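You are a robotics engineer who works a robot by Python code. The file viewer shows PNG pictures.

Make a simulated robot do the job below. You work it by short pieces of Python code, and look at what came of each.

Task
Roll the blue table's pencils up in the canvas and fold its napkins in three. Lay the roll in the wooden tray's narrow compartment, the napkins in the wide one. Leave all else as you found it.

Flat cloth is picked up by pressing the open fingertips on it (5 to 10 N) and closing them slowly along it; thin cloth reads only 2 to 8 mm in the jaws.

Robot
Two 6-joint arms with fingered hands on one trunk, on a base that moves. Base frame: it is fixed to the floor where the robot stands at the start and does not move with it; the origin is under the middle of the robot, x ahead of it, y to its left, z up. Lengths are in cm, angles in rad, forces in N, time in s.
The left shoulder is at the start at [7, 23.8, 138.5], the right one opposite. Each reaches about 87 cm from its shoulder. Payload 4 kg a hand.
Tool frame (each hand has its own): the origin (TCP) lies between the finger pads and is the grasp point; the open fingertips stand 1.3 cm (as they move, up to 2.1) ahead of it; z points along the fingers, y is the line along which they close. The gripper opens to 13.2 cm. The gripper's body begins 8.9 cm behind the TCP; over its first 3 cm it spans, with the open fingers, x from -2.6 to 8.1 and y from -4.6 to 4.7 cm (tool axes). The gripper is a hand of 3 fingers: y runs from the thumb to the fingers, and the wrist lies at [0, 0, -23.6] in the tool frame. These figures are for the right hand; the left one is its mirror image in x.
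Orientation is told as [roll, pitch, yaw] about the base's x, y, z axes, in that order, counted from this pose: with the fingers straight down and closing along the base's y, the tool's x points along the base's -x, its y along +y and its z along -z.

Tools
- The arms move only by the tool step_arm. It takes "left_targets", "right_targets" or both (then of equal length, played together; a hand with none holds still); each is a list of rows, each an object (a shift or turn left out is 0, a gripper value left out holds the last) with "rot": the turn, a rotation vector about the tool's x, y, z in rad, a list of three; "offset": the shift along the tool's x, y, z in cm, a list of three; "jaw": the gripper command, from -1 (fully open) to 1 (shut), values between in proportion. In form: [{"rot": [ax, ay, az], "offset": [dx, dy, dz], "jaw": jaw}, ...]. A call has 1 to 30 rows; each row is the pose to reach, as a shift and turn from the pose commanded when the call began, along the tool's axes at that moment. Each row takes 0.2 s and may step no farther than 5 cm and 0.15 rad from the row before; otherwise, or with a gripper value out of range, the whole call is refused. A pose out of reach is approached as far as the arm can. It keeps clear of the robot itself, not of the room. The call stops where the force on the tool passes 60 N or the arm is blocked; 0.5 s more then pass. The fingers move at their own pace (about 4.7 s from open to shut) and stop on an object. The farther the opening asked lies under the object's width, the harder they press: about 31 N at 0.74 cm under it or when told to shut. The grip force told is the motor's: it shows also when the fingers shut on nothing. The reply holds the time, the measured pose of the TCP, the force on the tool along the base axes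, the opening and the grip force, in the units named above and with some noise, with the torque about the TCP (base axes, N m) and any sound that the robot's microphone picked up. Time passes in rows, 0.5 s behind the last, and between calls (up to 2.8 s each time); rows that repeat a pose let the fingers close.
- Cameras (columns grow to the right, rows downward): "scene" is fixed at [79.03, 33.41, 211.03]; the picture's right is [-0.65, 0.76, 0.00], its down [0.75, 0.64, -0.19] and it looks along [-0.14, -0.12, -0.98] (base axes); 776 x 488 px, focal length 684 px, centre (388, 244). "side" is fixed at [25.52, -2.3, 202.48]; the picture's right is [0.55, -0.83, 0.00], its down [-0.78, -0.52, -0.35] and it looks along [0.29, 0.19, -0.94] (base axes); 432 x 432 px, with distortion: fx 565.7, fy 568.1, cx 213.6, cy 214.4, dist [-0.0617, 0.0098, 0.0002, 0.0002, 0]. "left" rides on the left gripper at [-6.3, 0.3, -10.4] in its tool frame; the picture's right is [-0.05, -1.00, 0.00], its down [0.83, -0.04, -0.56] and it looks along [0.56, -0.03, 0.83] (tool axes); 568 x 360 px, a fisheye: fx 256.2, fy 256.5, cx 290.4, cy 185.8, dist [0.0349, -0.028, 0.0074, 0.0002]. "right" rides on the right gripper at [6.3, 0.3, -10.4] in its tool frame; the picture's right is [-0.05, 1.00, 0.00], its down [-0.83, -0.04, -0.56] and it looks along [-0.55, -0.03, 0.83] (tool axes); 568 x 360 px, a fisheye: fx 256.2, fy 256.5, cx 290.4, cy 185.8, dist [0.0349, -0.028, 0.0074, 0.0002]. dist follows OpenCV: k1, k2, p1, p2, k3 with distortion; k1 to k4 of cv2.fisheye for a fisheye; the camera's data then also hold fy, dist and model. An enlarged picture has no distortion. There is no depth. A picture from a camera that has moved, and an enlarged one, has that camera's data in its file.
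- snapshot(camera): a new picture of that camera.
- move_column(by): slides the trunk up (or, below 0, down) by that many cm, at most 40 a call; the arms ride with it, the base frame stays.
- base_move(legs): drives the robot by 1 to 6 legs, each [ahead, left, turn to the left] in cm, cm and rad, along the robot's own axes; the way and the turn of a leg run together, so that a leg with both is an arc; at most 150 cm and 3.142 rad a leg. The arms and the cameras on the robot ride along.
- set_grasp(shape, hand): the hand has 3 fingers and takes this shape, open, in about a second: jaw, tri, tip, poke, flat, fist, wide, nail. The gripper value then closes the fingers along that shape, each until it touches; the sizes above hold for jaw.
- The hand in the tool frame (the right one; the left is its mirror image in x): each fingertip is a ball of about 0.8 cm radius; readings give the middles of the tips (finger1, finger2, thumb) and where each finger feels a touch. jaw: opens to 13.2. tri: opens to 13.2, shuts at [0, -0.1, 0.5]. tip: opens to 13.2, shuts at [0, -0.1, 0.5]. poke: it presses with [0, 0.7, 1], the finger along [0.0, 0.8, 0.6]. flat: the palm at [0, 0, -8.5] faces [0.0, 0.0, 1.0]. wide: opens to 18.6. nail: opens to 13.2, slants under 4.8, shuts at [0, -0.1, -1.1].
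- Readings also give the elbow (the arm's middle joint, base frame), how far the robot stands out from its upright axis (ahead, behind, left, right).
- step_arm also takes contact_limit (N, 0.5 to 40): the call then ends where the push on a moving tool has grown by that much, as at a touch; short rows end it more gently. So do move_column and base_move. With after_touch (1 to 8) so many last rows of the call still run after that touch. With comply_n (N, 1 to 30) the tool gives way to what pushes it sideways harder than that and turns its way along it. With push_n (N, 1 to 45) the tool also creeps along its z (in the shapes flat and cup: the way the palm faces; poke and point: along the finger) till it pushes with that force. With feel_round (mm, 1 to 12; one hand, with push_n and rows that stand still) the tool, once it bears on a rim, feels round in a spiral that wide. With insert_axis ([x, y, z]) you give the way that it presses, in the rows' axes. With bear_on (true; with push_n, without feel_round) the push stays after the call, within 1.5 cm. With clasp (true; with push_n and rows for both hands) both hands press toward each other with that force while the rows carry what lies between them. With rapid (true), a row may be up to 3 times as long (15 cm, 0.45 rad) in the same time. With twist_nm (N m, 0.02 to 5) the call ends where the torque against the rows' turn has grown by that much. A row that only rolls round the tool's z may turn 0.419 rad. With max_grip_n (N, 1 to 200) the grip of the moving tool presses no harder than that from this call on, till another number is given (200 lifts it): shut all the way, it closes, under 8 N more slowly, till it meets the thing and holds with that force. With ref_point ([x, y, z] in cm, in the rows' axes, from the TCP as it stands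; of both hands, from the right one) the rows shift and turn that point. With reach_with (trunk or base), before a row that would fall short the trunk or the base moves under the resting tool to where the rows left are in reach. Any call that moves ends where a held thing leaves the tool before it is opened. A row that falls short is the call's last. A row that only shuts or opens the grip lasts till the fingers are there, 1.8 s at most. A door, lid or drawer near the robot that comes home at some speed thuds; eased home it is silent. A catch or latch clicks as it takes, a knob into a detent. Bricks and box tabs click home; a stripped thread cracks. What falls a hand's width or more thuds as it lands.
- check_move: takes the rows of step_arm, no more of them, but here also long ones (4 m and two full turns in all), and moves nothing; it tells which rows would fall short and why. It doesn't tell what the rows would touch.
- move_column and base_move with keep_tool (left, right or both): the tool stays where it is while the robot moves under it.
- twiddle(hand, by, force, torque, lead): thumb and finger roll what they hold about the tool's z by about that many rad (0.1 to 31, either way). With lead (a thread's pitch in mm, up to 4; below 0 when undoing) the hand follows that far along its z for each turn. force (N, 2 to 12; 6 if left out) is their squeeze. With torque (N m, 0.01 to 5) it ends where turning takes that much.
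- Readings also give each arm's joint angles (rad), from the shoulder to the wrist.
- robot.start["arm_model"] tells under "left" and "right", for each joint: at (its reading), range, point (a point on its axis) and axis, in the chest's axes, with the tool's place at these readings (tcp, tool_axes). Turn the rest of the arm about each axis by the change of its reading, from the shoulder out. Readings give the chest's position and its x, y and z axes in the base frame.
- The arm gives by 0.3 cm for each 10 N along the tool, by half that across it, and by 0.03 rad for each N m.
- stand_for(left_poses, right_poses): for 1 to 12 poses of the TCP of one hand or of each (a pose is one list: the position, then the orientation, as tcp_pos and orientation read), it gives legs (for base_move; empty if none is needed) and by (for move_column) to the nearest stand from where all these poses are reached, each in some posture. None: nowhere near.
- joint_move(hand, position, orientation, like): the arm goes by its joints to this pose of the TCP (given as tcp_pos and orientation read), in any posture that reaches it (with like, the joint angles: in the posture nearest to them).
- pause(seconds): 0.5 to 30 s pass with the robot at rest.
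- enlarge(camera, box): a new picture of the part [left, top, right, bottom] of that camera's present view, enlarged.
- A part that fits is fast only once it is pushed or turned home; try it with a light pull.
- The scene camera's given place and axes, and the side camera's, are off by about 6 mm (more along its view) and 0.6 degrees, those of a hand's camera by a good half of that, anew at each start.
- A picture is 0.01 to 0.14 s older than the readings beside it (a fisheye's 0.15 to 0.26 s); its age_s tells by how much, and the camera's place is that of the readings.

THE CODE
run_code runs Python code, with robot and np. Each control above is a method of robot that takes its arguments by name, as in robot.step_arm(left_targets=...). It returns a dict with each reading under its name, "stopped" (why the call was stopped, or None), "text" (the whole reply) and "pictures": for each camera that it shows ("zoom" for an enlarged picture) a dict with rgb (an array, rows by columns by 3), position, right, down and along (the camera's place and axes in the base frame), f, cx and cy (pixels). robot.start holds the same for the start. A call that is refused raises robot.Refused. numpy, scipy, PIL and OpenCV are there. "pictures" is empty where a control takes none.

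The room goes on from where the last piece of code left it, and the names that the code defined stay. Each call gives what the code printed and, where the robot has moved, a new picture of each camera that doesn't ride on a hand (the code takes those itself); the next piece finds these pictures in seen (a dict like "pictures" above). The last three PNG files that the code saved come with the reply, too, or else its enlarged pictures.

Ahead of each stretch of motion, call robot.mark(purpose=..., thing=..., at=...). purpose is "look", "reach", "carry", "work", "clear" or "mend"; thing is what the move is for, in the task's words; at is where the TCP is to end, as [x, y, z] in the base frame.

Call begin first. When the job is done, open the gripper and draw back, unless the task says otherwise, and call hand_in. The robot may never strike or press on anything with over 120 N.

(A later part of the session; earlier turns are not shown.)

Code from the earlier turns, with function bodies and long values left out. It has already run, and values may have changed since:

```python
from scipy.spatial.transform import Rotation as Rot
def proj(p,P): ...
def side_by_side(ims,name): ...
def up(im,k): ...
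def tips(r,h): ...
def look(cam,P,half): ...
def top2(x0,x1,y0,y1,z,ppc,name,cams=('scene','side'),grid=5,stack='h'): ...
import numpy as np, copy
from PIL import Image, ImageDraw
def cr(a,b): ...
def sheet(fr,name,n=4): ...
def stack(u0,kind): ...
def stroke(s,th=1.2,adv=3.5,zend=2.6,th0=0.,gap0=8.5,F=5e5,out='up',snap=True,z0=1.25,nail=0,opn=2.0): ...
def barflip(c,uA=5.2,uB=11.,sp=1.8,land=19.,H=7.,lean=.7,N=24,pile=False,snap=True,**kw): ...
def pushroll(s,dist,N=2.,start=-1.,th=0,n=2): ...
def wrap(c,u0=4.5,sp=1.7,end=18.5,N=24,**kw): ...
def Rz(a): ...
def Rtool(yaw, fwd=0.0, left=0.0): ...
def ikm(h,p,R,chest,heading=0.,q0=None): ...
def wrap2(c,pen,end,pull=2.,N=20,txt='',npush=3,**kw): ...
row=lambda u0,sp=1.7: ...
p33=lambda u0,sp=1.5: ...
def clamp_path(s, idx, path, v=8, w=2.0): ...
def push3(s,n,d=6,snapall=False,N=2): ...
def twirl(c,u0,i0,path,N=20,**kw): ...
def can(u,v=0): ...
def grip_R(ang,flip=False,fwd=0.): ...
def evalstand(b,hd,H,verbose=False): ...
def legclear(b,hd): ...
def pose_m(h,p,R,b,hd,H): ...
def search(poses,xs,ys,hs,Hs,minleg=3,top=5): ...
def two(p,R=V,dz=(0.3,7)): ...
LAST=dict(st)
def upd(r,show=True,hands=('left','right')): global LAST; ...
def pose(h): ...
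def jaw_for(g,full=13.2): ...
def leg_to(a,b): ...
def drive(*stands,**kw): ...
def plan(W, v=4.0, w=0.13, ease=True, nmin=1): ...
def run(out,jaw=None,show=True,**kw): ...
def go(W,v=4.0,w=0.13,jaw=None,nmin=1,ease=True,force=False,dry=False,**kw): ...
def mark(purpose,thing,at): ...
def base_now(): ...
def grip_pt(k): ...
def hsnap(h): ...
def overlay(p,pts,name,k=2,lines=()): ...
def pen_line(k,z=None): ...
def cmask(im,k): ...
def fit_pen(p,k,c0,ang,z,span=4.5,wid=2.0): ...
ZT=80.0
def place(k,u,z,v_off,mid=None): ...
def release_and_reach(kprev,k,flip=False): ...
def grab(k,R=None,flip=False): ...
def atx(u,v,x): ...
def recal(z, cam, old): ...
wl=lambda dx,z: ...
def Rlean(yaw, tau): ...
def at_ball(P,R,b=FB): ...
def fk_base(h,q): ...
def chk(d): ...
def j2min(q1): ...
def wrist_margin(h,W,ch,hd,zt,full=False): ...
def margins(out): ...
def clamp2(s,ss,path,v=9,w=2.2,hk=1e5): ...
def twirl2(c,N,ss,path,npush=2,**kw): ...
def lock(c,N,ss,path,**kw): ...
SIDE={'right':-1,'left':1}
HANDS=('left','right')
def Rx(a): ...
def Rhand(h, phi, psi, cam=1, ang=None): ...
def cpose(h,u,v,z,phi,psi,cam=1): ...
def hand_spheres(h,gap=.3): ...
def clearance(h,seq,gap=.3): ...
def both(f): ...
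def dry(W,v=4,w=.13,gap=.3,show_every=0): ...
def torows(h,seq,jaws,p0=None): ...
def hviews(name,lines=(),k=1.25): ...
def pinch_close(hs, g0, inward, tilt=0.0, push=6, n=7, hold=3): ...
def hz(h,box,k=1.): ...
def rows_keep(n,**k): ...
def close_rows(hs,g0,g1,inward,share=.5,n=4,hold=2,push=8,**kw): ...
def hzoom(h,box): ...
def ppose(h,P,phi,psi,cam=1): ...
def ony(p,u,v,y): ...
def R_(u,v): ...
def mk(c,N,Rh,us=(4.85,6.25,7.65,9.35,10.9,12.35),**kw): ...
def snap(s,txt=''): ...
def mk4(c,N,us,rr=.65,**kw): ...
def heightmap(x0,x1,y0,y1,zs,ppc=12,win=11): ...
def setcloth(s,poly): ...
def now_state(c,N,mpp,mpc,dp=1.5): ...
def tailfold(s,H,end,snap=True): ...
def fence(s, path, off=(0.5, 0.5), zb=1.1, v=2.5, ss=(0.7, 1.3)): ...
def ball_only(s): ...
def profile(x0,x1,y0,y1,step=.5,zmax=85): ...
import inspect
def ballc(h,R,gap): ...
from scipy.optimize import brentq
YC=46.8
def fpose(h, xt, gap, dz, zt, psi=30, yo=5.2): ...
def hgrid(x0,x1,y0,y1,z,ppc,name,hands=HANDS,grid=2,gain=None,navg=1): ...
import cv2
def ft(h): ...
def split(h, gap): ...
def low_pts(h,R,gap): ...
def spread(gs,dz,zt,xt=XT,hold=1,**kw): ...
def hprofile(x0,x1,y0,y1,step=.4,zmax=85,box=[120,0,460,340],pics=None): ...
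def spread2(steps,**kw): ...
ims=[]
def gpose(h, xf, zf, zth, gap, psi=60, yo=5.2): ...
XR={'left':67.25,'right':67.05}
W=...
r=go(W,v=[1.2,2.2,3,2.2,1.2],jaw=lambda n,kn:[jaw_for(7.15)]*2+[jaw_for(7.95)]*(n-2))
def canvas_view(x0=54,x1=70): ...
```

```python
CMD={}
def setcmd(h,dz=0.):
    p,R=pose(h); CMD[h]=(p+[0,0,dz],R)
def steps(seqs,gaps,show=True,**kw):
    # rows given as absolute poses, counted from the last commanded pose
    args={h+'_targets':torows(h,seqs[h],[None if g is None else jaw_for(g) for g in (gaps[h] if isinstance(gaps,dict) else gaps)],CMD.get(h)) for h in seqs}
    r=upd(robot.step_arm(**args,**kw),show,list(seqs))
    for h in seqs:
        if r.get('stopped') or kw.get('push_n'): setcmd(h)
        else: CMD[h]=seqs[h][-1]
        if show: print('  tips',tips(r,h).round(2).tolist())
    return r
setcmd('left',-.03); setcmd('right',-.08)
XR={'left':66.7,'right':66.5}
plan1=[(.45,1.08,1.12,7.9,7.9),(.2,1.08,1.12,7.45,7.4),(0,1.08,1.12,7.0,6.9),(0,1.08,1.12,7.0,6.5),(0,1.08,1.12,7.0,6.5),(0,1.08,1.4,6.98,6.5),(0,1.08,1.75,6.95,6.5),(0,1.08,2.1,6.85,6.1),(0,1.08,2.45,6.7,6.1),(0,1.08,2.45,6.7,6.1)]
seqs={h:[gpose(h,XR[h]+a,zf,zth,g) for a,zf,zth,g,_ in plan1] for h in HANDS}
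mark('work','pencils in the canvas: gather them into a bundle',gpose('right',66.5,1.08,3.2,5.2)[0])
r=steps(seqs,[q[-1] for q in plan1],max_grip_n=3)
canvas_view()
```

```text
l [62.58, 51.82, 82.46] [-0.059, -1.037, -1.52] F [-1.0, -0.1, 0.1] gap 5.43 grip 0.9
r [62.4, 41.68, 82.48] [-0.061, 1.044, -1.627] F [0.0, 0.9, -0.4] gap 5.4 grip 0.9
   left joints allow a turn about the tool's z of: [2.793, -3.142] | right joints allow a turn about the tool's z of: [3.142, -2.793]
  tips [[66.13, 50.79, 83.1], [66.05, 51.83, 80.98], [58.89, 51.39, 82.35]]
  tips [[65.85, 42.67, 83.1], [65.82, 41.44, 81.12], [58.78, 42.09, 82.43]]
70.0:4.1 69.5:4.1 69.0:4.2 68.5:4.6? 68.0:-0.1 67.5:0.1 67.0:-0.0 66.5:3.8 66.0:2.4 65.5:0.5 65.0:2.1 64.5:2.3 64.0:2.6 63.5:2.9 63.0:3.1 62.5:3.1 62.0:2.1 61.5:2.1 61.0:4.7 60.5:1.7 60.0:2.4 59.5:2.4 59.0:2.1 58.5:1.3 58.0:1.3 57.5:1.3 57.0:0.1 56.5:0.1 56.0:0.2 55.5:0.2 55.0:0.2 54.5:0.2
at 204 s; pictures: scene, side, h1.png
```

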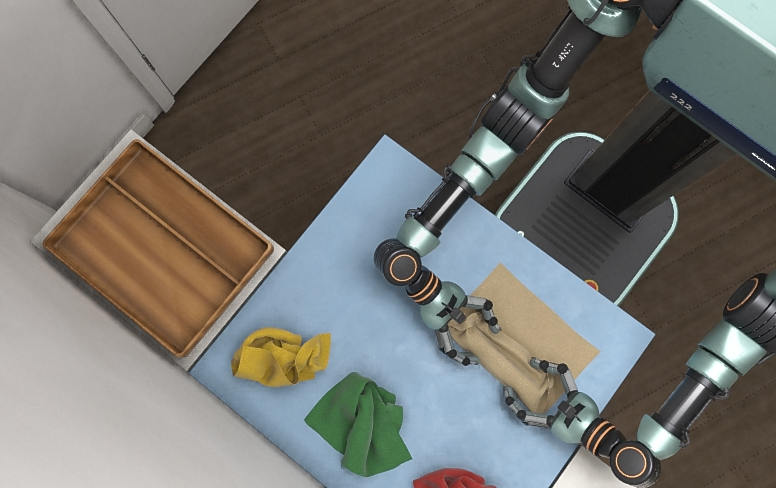

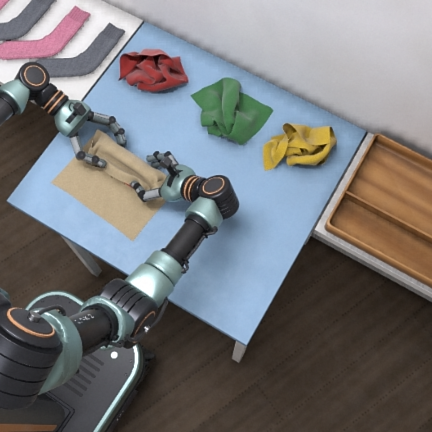

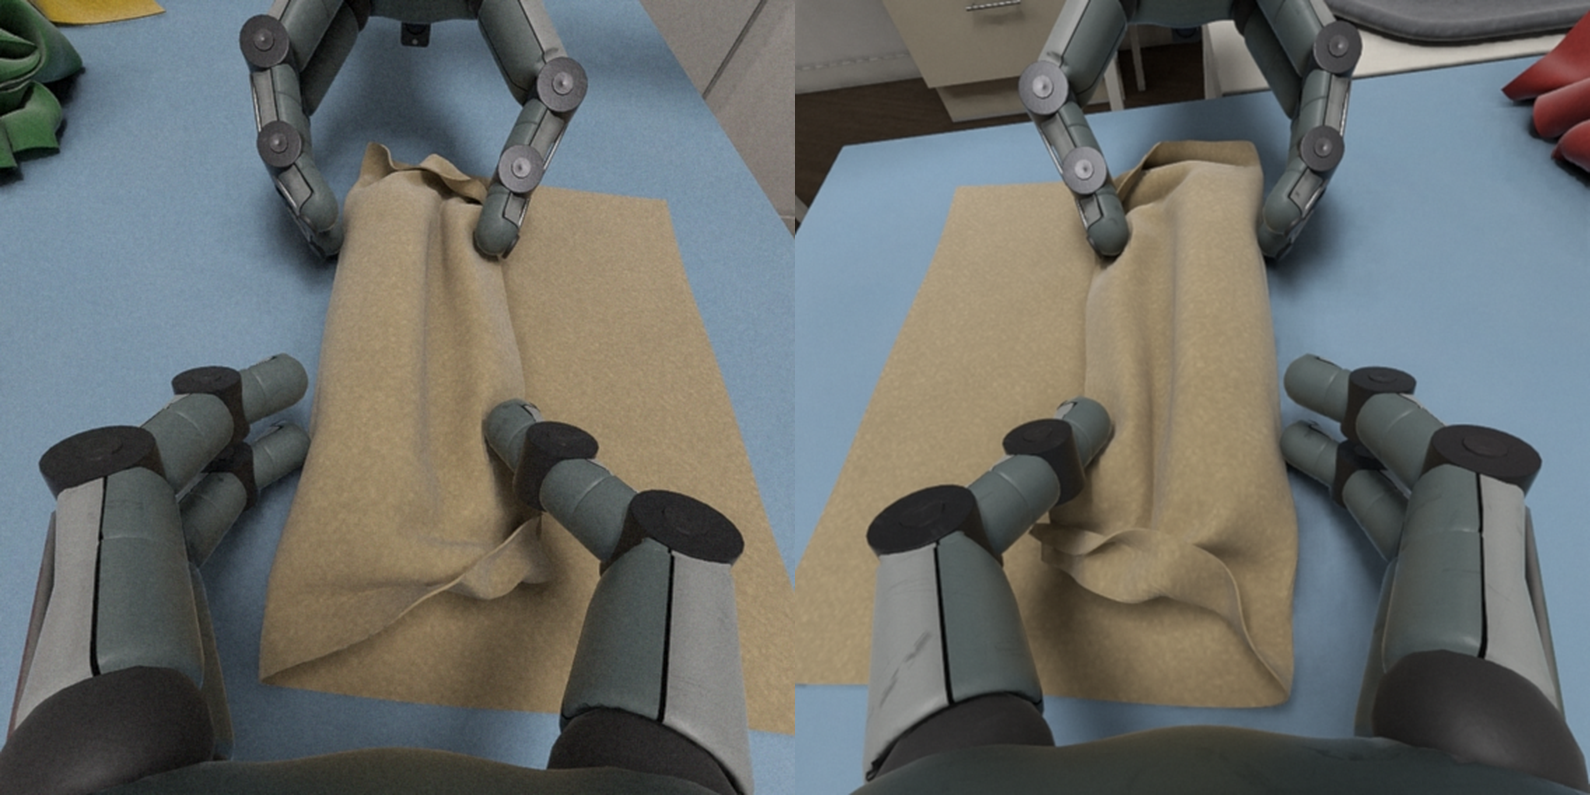

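```python
print(LAST['text'][:1500])
top2(54,70,35,59,82,32,'t.png',grid=2)
ims=[]
for h,o in(('left','right'),('right','left')):
    p=hsnap(h); u,v=proj(p,np.array([[62,YC+SIDE[o]*4.5,81.8]]))[0]; ims.append(cv2.resize(hz(h,[int(u-65),int(v-55),int(u+65),int(v+75)]),(800,800)))
side_by_side(ims,'h.png')
```

```text
time: 202.7
left_tcp_pos: [62.58, 51.82, 82.46]
left_orientation: [-0.059, -1.037, -1.52]
left_ft_force: [-1.0, -0.1, 0.1]
left_ft_torque: [0.0, -0.09, 0.17]
left_finger_gap: 5.43
left_gripper_force: 0.9
left_shape: jaw
left_fingertips: [[-1.17, 3.53, 0.51], [1.19, 3.51, 0.69], [-0.03, -3.69, 0.48]]
left_joint angles: [0.408, 0.016, 0.0, 0.979, 1.054, -1.517, -0.148]
left_elbow: [32.2, 71.2, 103.3]
right_tcp_pos: [62.4, 41.68, 82.48]
right_orientation: [-0.061, 1.044, -1.627]
right_ft_force: [0.0, 0.9, -0.4]
right_ft_torque: [0.03, -0.01, -0.04]
right_finger_gap: 5.4
right_gripper_force: 0.9
right_shape: jaw
right_fingertips: [[1.13, 3.43, 0.5], [-1.2, 3.46, 0.43], [0.06, -3.62, 0.42]]
right_joint angles: [0.36, 0.051, 0.0, 1.045, 1.096, -1.504, -0.12]
right_elbow: [31.8, 21.6, 102.6]
left joints allow a turn about the tool's z of: [2.793, -3.142]
right joints allow a turn about the tool's z of: [3.142, -2.793]
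trunk travel left (down, up): [-76.1, 17.9]
robot x, y, heading: [10.15, 46.36, 0.018]
stands out: [59.0, 27.0, 30.0, 32.0]
chest position: [10.62, 46.52, 131.52]
chest axes: [[0.9998, 0.0202, -0.0026], [-0.0202, 0.9998, 0.0], [0.0026, 0.0, 1.0]]
at 206 s; pictures: t.png, h.png
```

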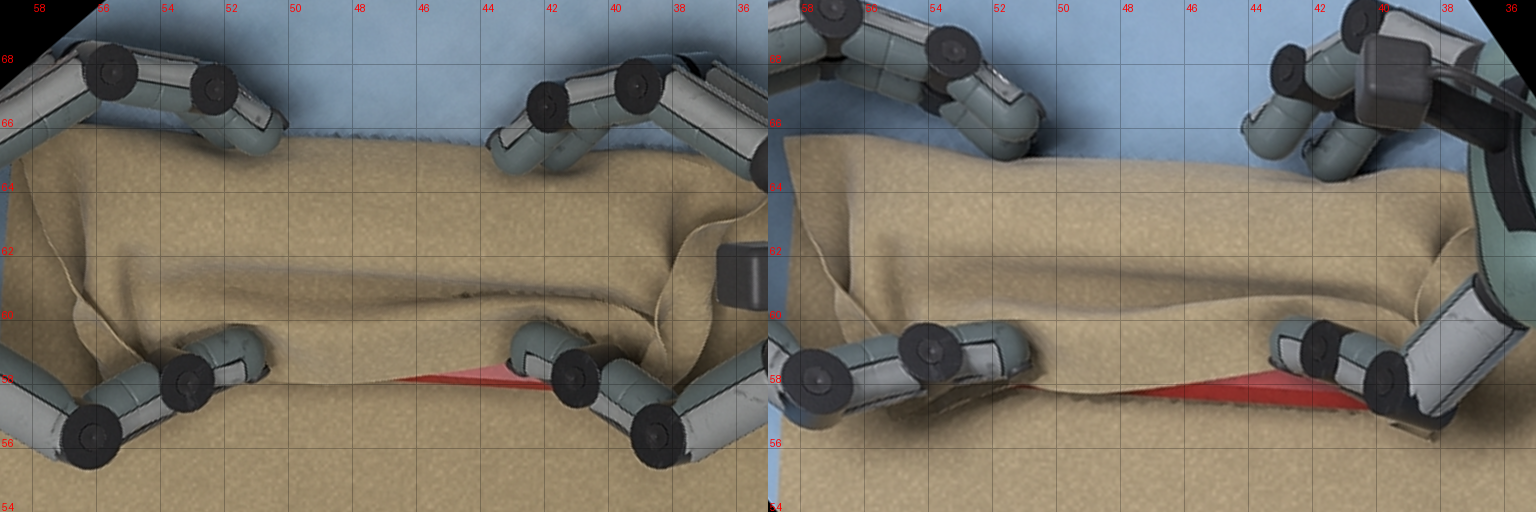

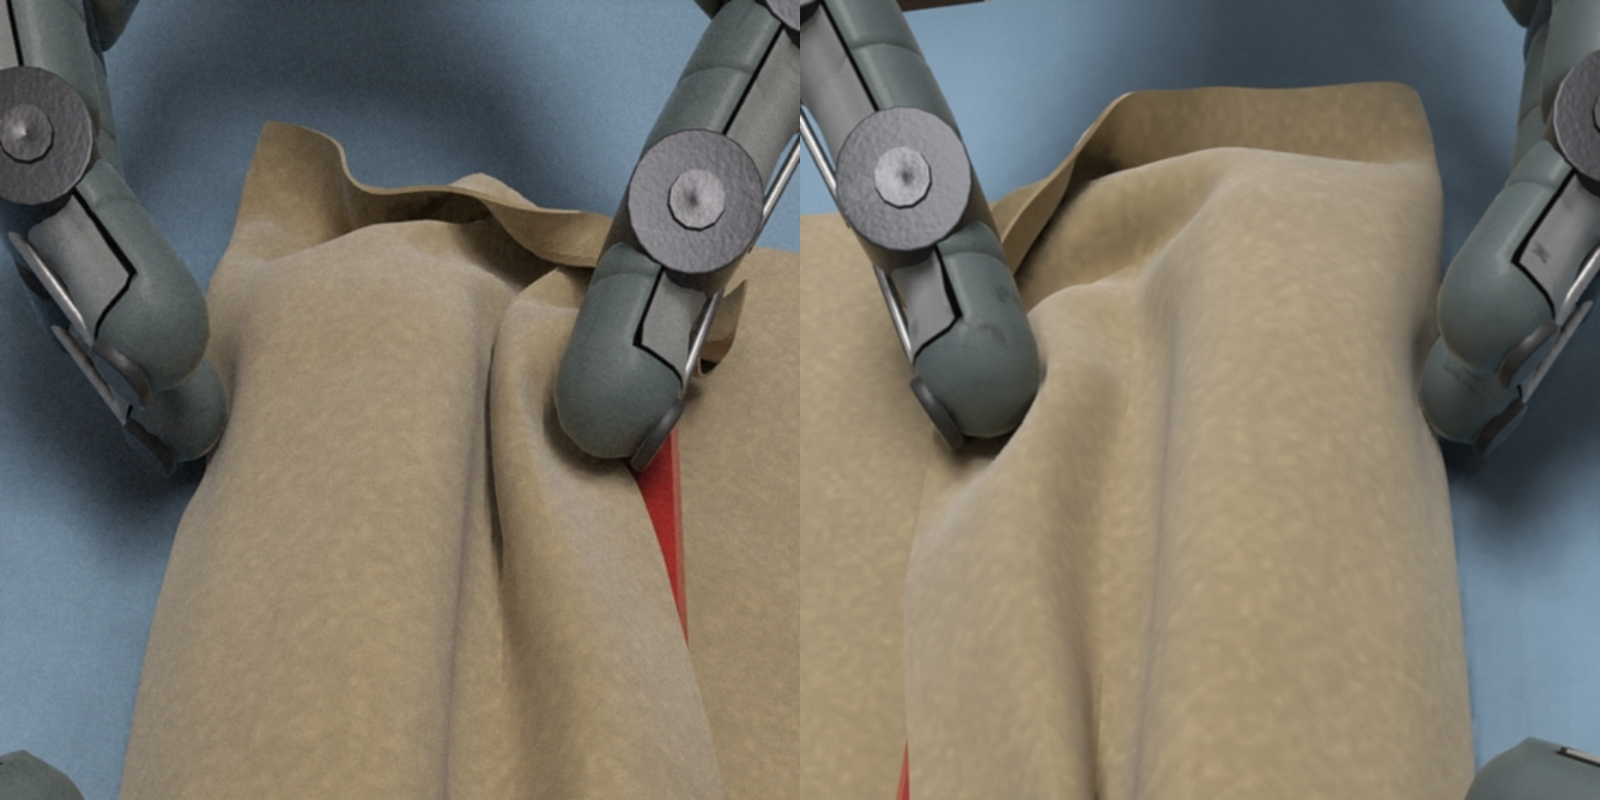

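```python
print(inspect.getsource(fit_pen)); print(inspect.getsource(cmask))
zs=np.arange(79.8,84.5,.08)
Hm,Cf,S=heightmap(55,68,37,57,zs,ppc=16,win=7)
import matplotlib
```

```text
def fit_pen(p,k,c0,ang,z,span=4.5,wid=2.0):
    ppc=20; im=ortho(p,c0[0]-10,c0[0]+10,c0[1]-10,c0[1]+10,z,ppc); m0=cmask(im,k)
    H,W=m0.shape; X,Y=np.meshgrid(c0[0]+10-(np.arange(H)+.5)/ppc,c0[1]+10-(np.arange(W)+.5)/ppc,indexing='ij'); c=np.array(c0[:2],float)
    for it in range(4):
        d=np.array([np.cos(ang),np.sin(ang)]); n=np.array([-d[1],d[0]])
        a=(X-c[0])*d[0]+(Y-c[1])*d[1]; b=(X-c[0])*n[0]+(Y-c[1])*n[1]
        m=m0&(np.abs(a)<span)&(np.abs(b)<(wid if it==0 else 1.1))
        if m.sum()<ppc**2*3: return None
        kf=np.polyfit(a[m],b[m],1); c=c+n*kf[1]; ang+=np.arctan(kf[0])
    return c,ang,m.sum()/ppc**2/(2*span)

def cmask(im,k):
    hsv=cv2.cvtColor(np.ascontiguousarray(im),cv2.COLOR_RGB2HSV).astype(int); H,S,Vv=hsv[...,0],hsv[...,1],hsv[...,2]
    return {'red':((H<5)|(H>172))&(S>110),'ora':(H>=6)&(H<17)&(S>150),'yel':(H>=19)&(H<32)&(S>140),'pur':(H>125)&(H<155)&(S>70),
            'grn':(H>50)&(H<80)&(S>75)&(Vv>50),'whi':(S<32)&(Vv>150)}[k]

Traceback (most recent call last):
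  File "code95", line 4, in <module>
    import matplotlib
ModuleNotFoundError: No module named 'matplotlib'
at 206 s; pictures: 453_zoom.png, 454_zoom.png
```

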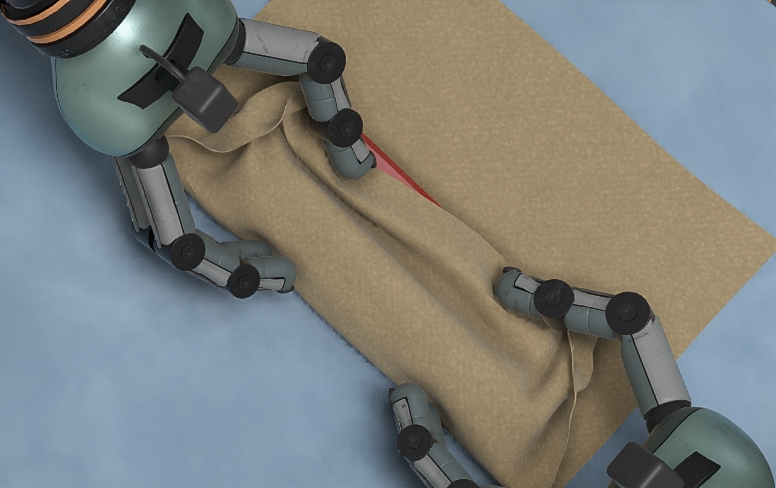

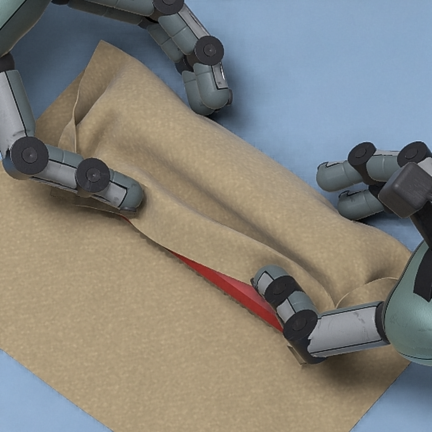

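```python
def xsec(x0,x1,ys,name,half=1.2,zmax=85,ppc=16,k=3):
    zs=np.arange(79.5,zmax,1/ppc); y0,y1=min(ys)-half-.5,max(ys)+half+.5
    Hm,Cf,S=heightmap(x0,x1,y0,y1,zs,ppc=ppc,win=4); ims=[]
    for y in ys:
        c=int((y1-y)*ppc); M=S[:,:,c-int(half*ppc):c+int(half*ppc)].mean(2)[::-1,::-1]
        I=Image.fromarray((np.clip(M,0,.8)/.8*255).astype(np.uint8)).resize((M.shape[1]*k,M.shape[0]*k),Image.BICUBIC).convert('RGB'); d=ImageDraw.Draw(I)
        for x in range(int(np.ceil(x0)),int(x1)+1): u=(x-x0)*ppc*k; d.line([(u,0),(u,I.size[1])],fill=(0,90,200)); d.text((u+2,2),str(x),fill=(255,80,80))
        for z in range(80,int(zmax)+1): v=(zs[-1]-z)*ppc*k; d.line([(0,v),(I.size[0],v)],fill=(0,90,200)); d.text((2,v+2),'%d y%g'%(z-80,y),fill=(255,80,80))
        ims.append(np.array(I))
    Image.fromarray(np.vstack(ims)).save(name)
xsec(55,68,[48.8,46.8,44.8],'t.png',half=1.0)
top2(55,63,38,50,80.8,60,'h.png',grid=1)
```

```text
at 206 s; pictures: t.png, h.png
```

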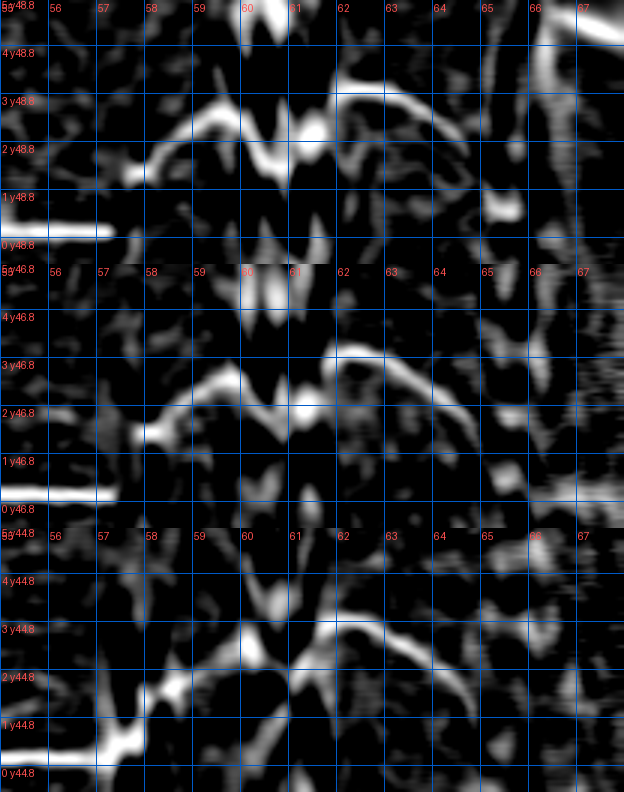

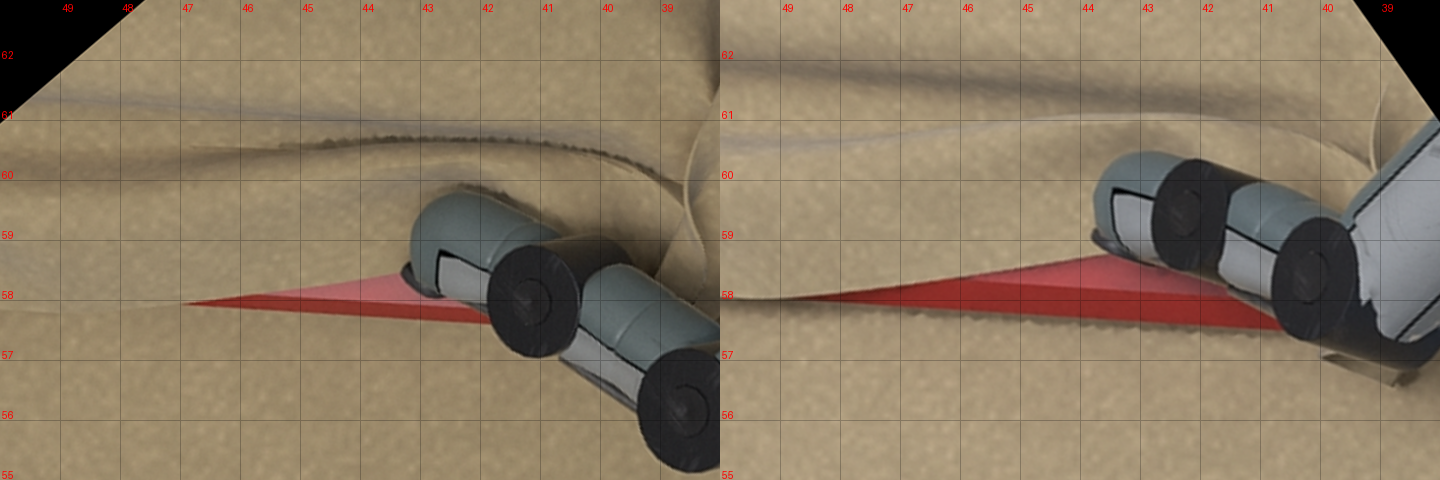

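```python
def tpose(h,xt,zth,zf,gap,psi=60,yo=5.2):
    p,R=gpose(h,60,zf,zth,gap,psi,yo); B=ballc(h,R,gap); return p+[xt-(p+B[0])[0],0,0],R
for h in HANDS: setcmd(h)
X0={'left':57.05,'right':56.5}
rows=[(1.6,2.9,1.15,5.9),(.8,3.05,1.2,6.8),(.1,2.5,1.2,7.6),(0,1.7,1.2,8.3),(0,1.15,1.15,8.3),(0,1.15,1.15,8.3)]
seqs={h:[tpose(h,(X0[h] if i>0 else 57.0)+a,zt,zf,g) for i,(a,zt,zf,g) in enumerate(rows)] for h in HANDS}
mark('reach','red pencil at the front of the bundle',seqs['right'][-1][0])
r=steps(seqs,[6.2,7.0,7.8,8.3,8.3,8.3],max_grip_n=200)
top2(52,70,35,59,81,32,'t.png',grid=2)
```

```text
l [62.05, 51.87, 81.87] [0.213, -1.042, -1.758] F [-1.2, -0.4, -0.2] gap 8.21 grip 0.1
r [61.42, 41.8, 81.83] [0.222, 1.035, -1.379] F [-0.1, 1.3, 0.1] gap 8.11 grip 0.1
   left joints allow a turn about the tool's z of: [2.618, -3.142] | right joints allow a turn about the tool's z of: [3.142, -2.618]
  tips [[66.76, 50.73, 83.11], [66.97, 51.96, 81.15], [57.01, 51.52, 81.08]]
  tips [[66.26, 42.92, 83.16], [66.46, 41.75, 81.08], [56.39, 42.14, 81.07]]
at 208 s; pictures: scene, side, t.png
```

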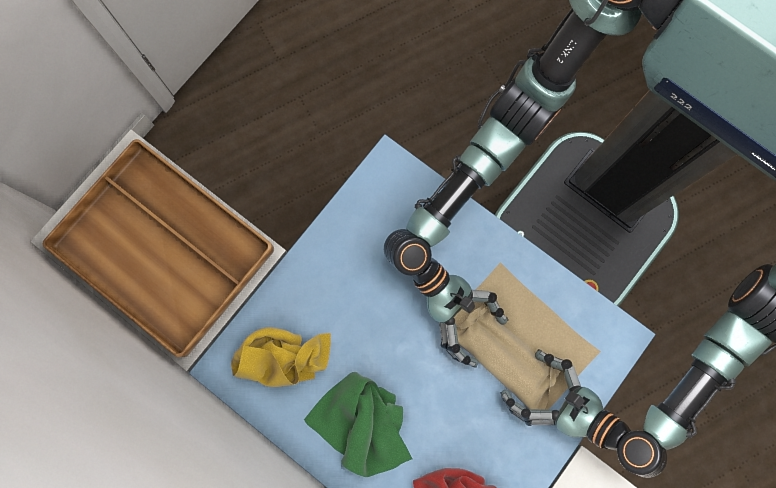

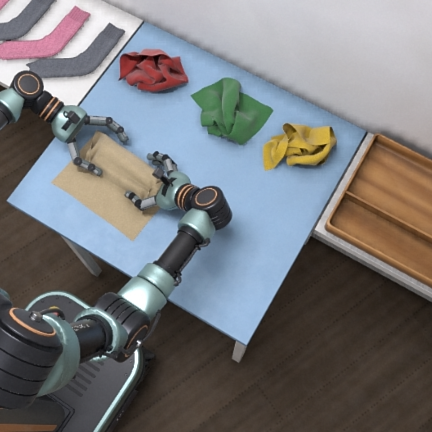

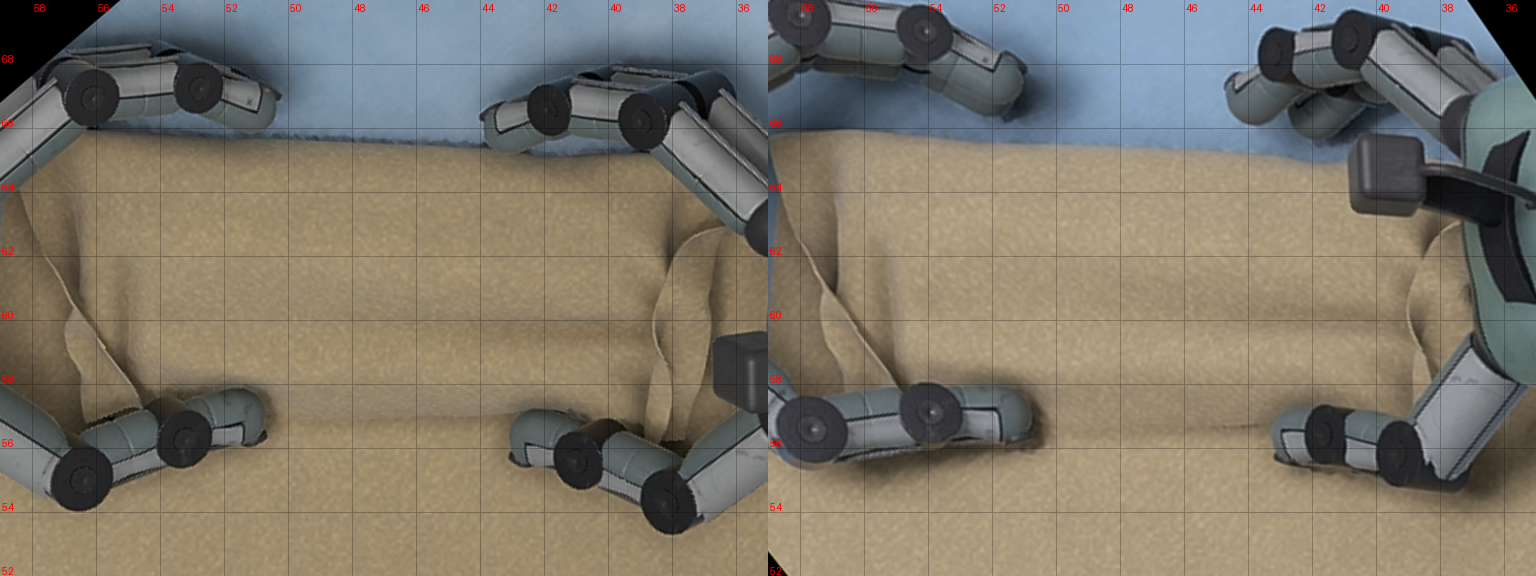

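```python
XR={'left':66.5,'right':65.95}
rows=[(.25,7.75),(0,7.3),(0,6.9),(0,6.5),(0,6.1),(0,5.7),(0,5.7),(0,5.7)]
seqs={h:[gpose(h,XR[h]+a,1.1,1.12,g) for a,g in rows] for h in HANDS}
mark('work','pencils in the canvas: gather them into a bundle',seqs['right'][-1][0])
r=steps(seqs,[7.7,7.3,6.9,6.5,6.1,5.7,5.7,5.7],max_grip_n=5)
xsec(55,68,[48.3,45.3],'t.png',half=1.2)
ims=[hz(h,[120,0,460,340],1) for h in HANDS]; side_by_side([up(i,1.4) for i in ims],'h1.png')
```

```text
l [62.67, 51.84, 81.96] [0.279, -1.039, -1.817] F [-1.0, 0.0, 3.5] gap 6.04 grip 4.9
r [62.17, 41.82, 82.02] [0.288, 1.031, -1.319] F [2.2, 0.3, 4.9] gap 5.95 grip 5.1
   left_mean force: [-2.01, -0.56, 1.68] | left_touch: [-, [1.3, 3.51, 0.49], -] | right_mean force: [-0.3, 1.0, 2.55] | right_touch: [-, [-1.38, 3.55, 0.69], -] | left joints allow a turn about the tool's z of: [2.618, -3.316] | right joints allow a turn about the tool's z of: [3.142, -2.618]
  tips [[65.77, 50.76, 83.27], [67.03, 51.97, 81.2], [58.71, 51.53, 81.17]]
  tips [[65.22, 42.85, 83.22], [66.55, 41.78, 81.31], [58.42, 42.17, 81.37]]
at 211 s; pictures: scene, side, t.png, h1.png
```

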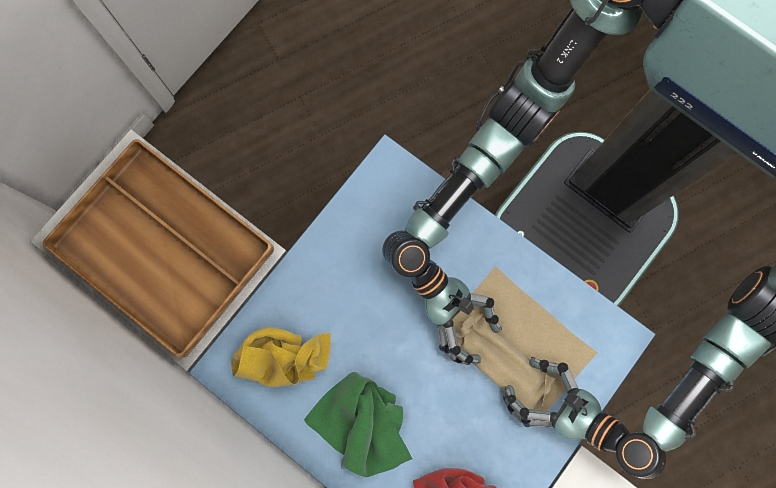

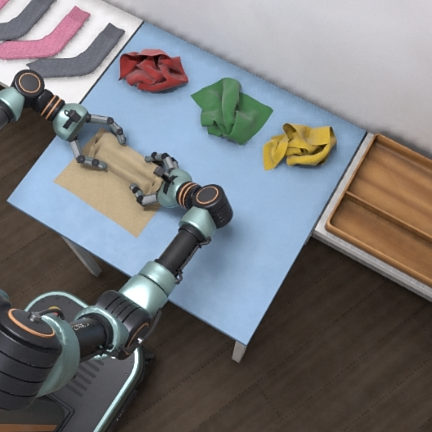

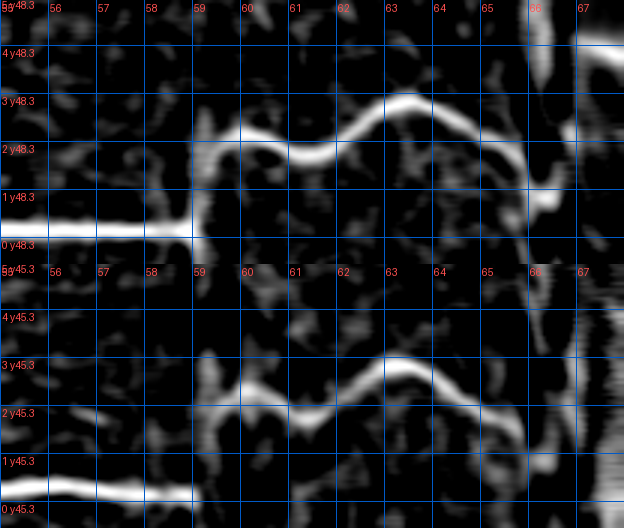

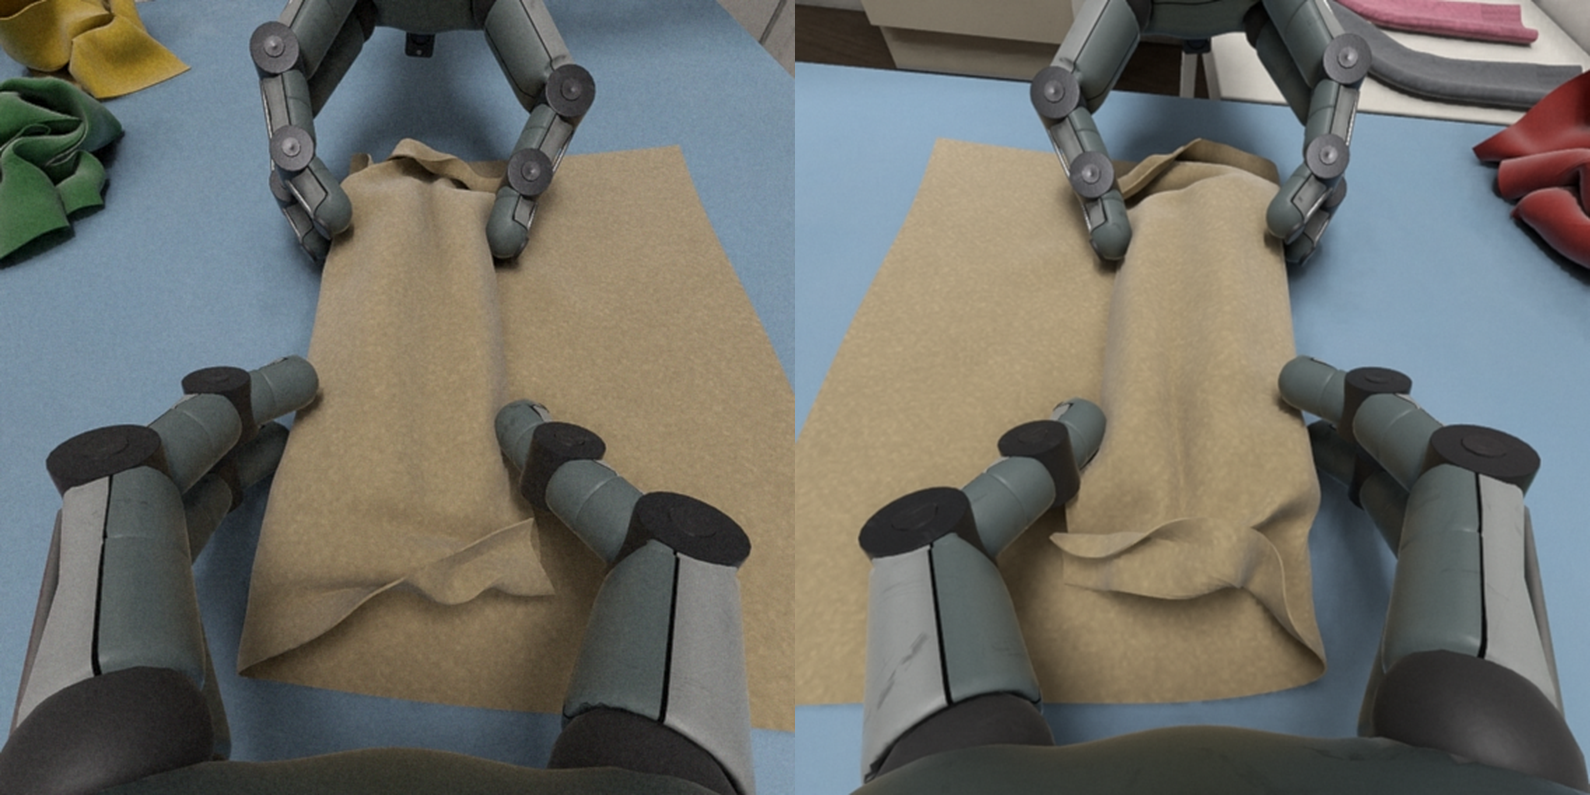

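```python
top2(44,70,30,64,80.1,23,'t.png',grid=2)
def Rflat(h,az,e,roll):
    # hand low over the table, camera up, pointing ahead and inward by az, nose down by e, thumb side lowered by roll (degrees)
    sd=SIDE[h]; a=-sd*np.radians(az); e=np.radians(e)
    z=np.array([np.cos(a)*np.cos(e),np.sin(a)*np.cos(e),-np.sin(e)]); upv=np.array([np.cos(a)*np.sin(e),np.sin(a)*np.sin(e),np.cos(e)])
    x=upv if h=='right' else -upv; y=np.cross(z,x); R=np.c_[x,y,z]
    return R@Rz(sd*np.radians(roll))
for h in HANDS:
    R=Rflat(h,28,17,15); print(h,[b.round(2) for b in ballc(h,R,3)],[q.round(2) for q in low_pts(h,R,3)])
```

```text
left [array([-0.87, -2.11, -0.7 ]), array([ 1.47,  2.09, -0.69]), array([1.77, 1.22, 1.53])] [array([-0.25, -2.69, -1.51]), array([ 1.47,  2.09, -1.49]), array([1.77, 1.22, 0.73])]
right [array([-0.87,  2.11, -0.7 ]), array([ 1.77, -1.22,  1.53]), array([ 1.47, -2.09, -0.69])] [array([-0.25,  2.69, -1.51]), array([ 1.77, -1.22,  0.73]), array([ 1.47, -2.09, -1.49])]
at 211 s; pictures: t.png
```

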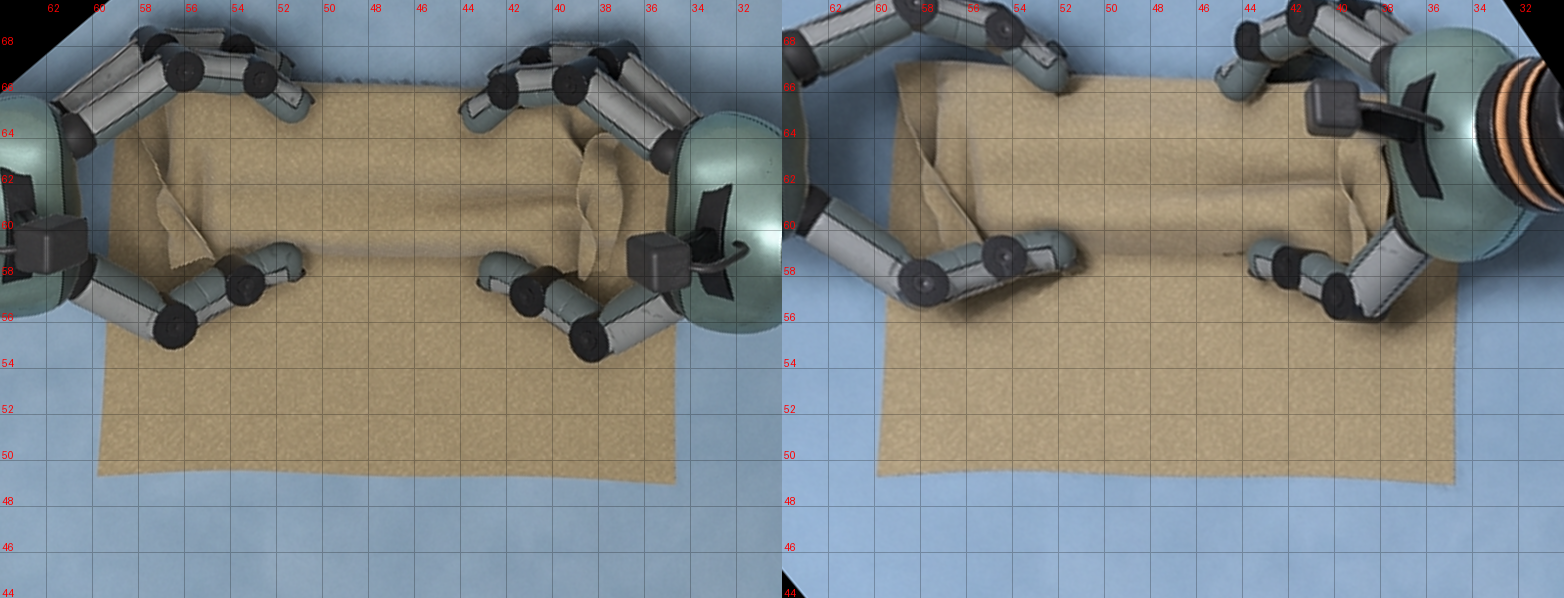

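```python
XR={'left':66.5,'right':65.95}
rows=[(1.05,1.0,5.7),(1.05,1.25,5.7),(1.05,1.55,5.7),(1.05,1.85,5.65),(1.05,2.15,5.55),(1.05,2.45,5.4),(1.05,2.45,5.4),(1.05,2.45,5.4)]
seqs={h:[gpose(h,XR[h],zf,zt,g) for zf,zt,g in rows] for h in HANDS}
r=steps(seqs,[5.7,5.7,5.3,5.3,4.9,4.9,4.9,4.9],max_grip_n=4)
xsec(55,68,[48.3,45.3],'t.png',half=1.2)
top2(52,70,35,59,81.5,32,'h.png',grid=2)
ims=[hz(h,[120,0,460,340],1) for h in HANDS]; side_by_side([up(i,1.4) for i in ims],'h1.png')
```

```text
l [63.11, 51.81, 82.51] [-0.096, -1.049, -1.489] F [-1.1, -0.9, -0.1] gap 4.2 grip 1.1
r [62.5, 41.79, 82.48] [-0.086, 1.047, -1.644] F [0.0, 1.5, -0.2] gap 4.39 grip 0.6
   left_mean force: [-1.2, -0.59, -0.09] | right_mean force: [0.0, 1.46, 0.0] | left joints allow a turn about the tool's z of: [2.793, -3.142] | right joints allow a turn about the tool's z of: [3.142, -2.793]
  tips [[65.71, 50.76, 83.16], [66.02, 51.84, 81.05], [60.16, 51.53, 82.5]]
  tips [[65.4, 42.84, 83.11], [65.32, 41.58, 81.05], [59.63, 42.07, 82.55]]
at 213 s; pictures: scene, side, t.png, h.png, h1.png
```

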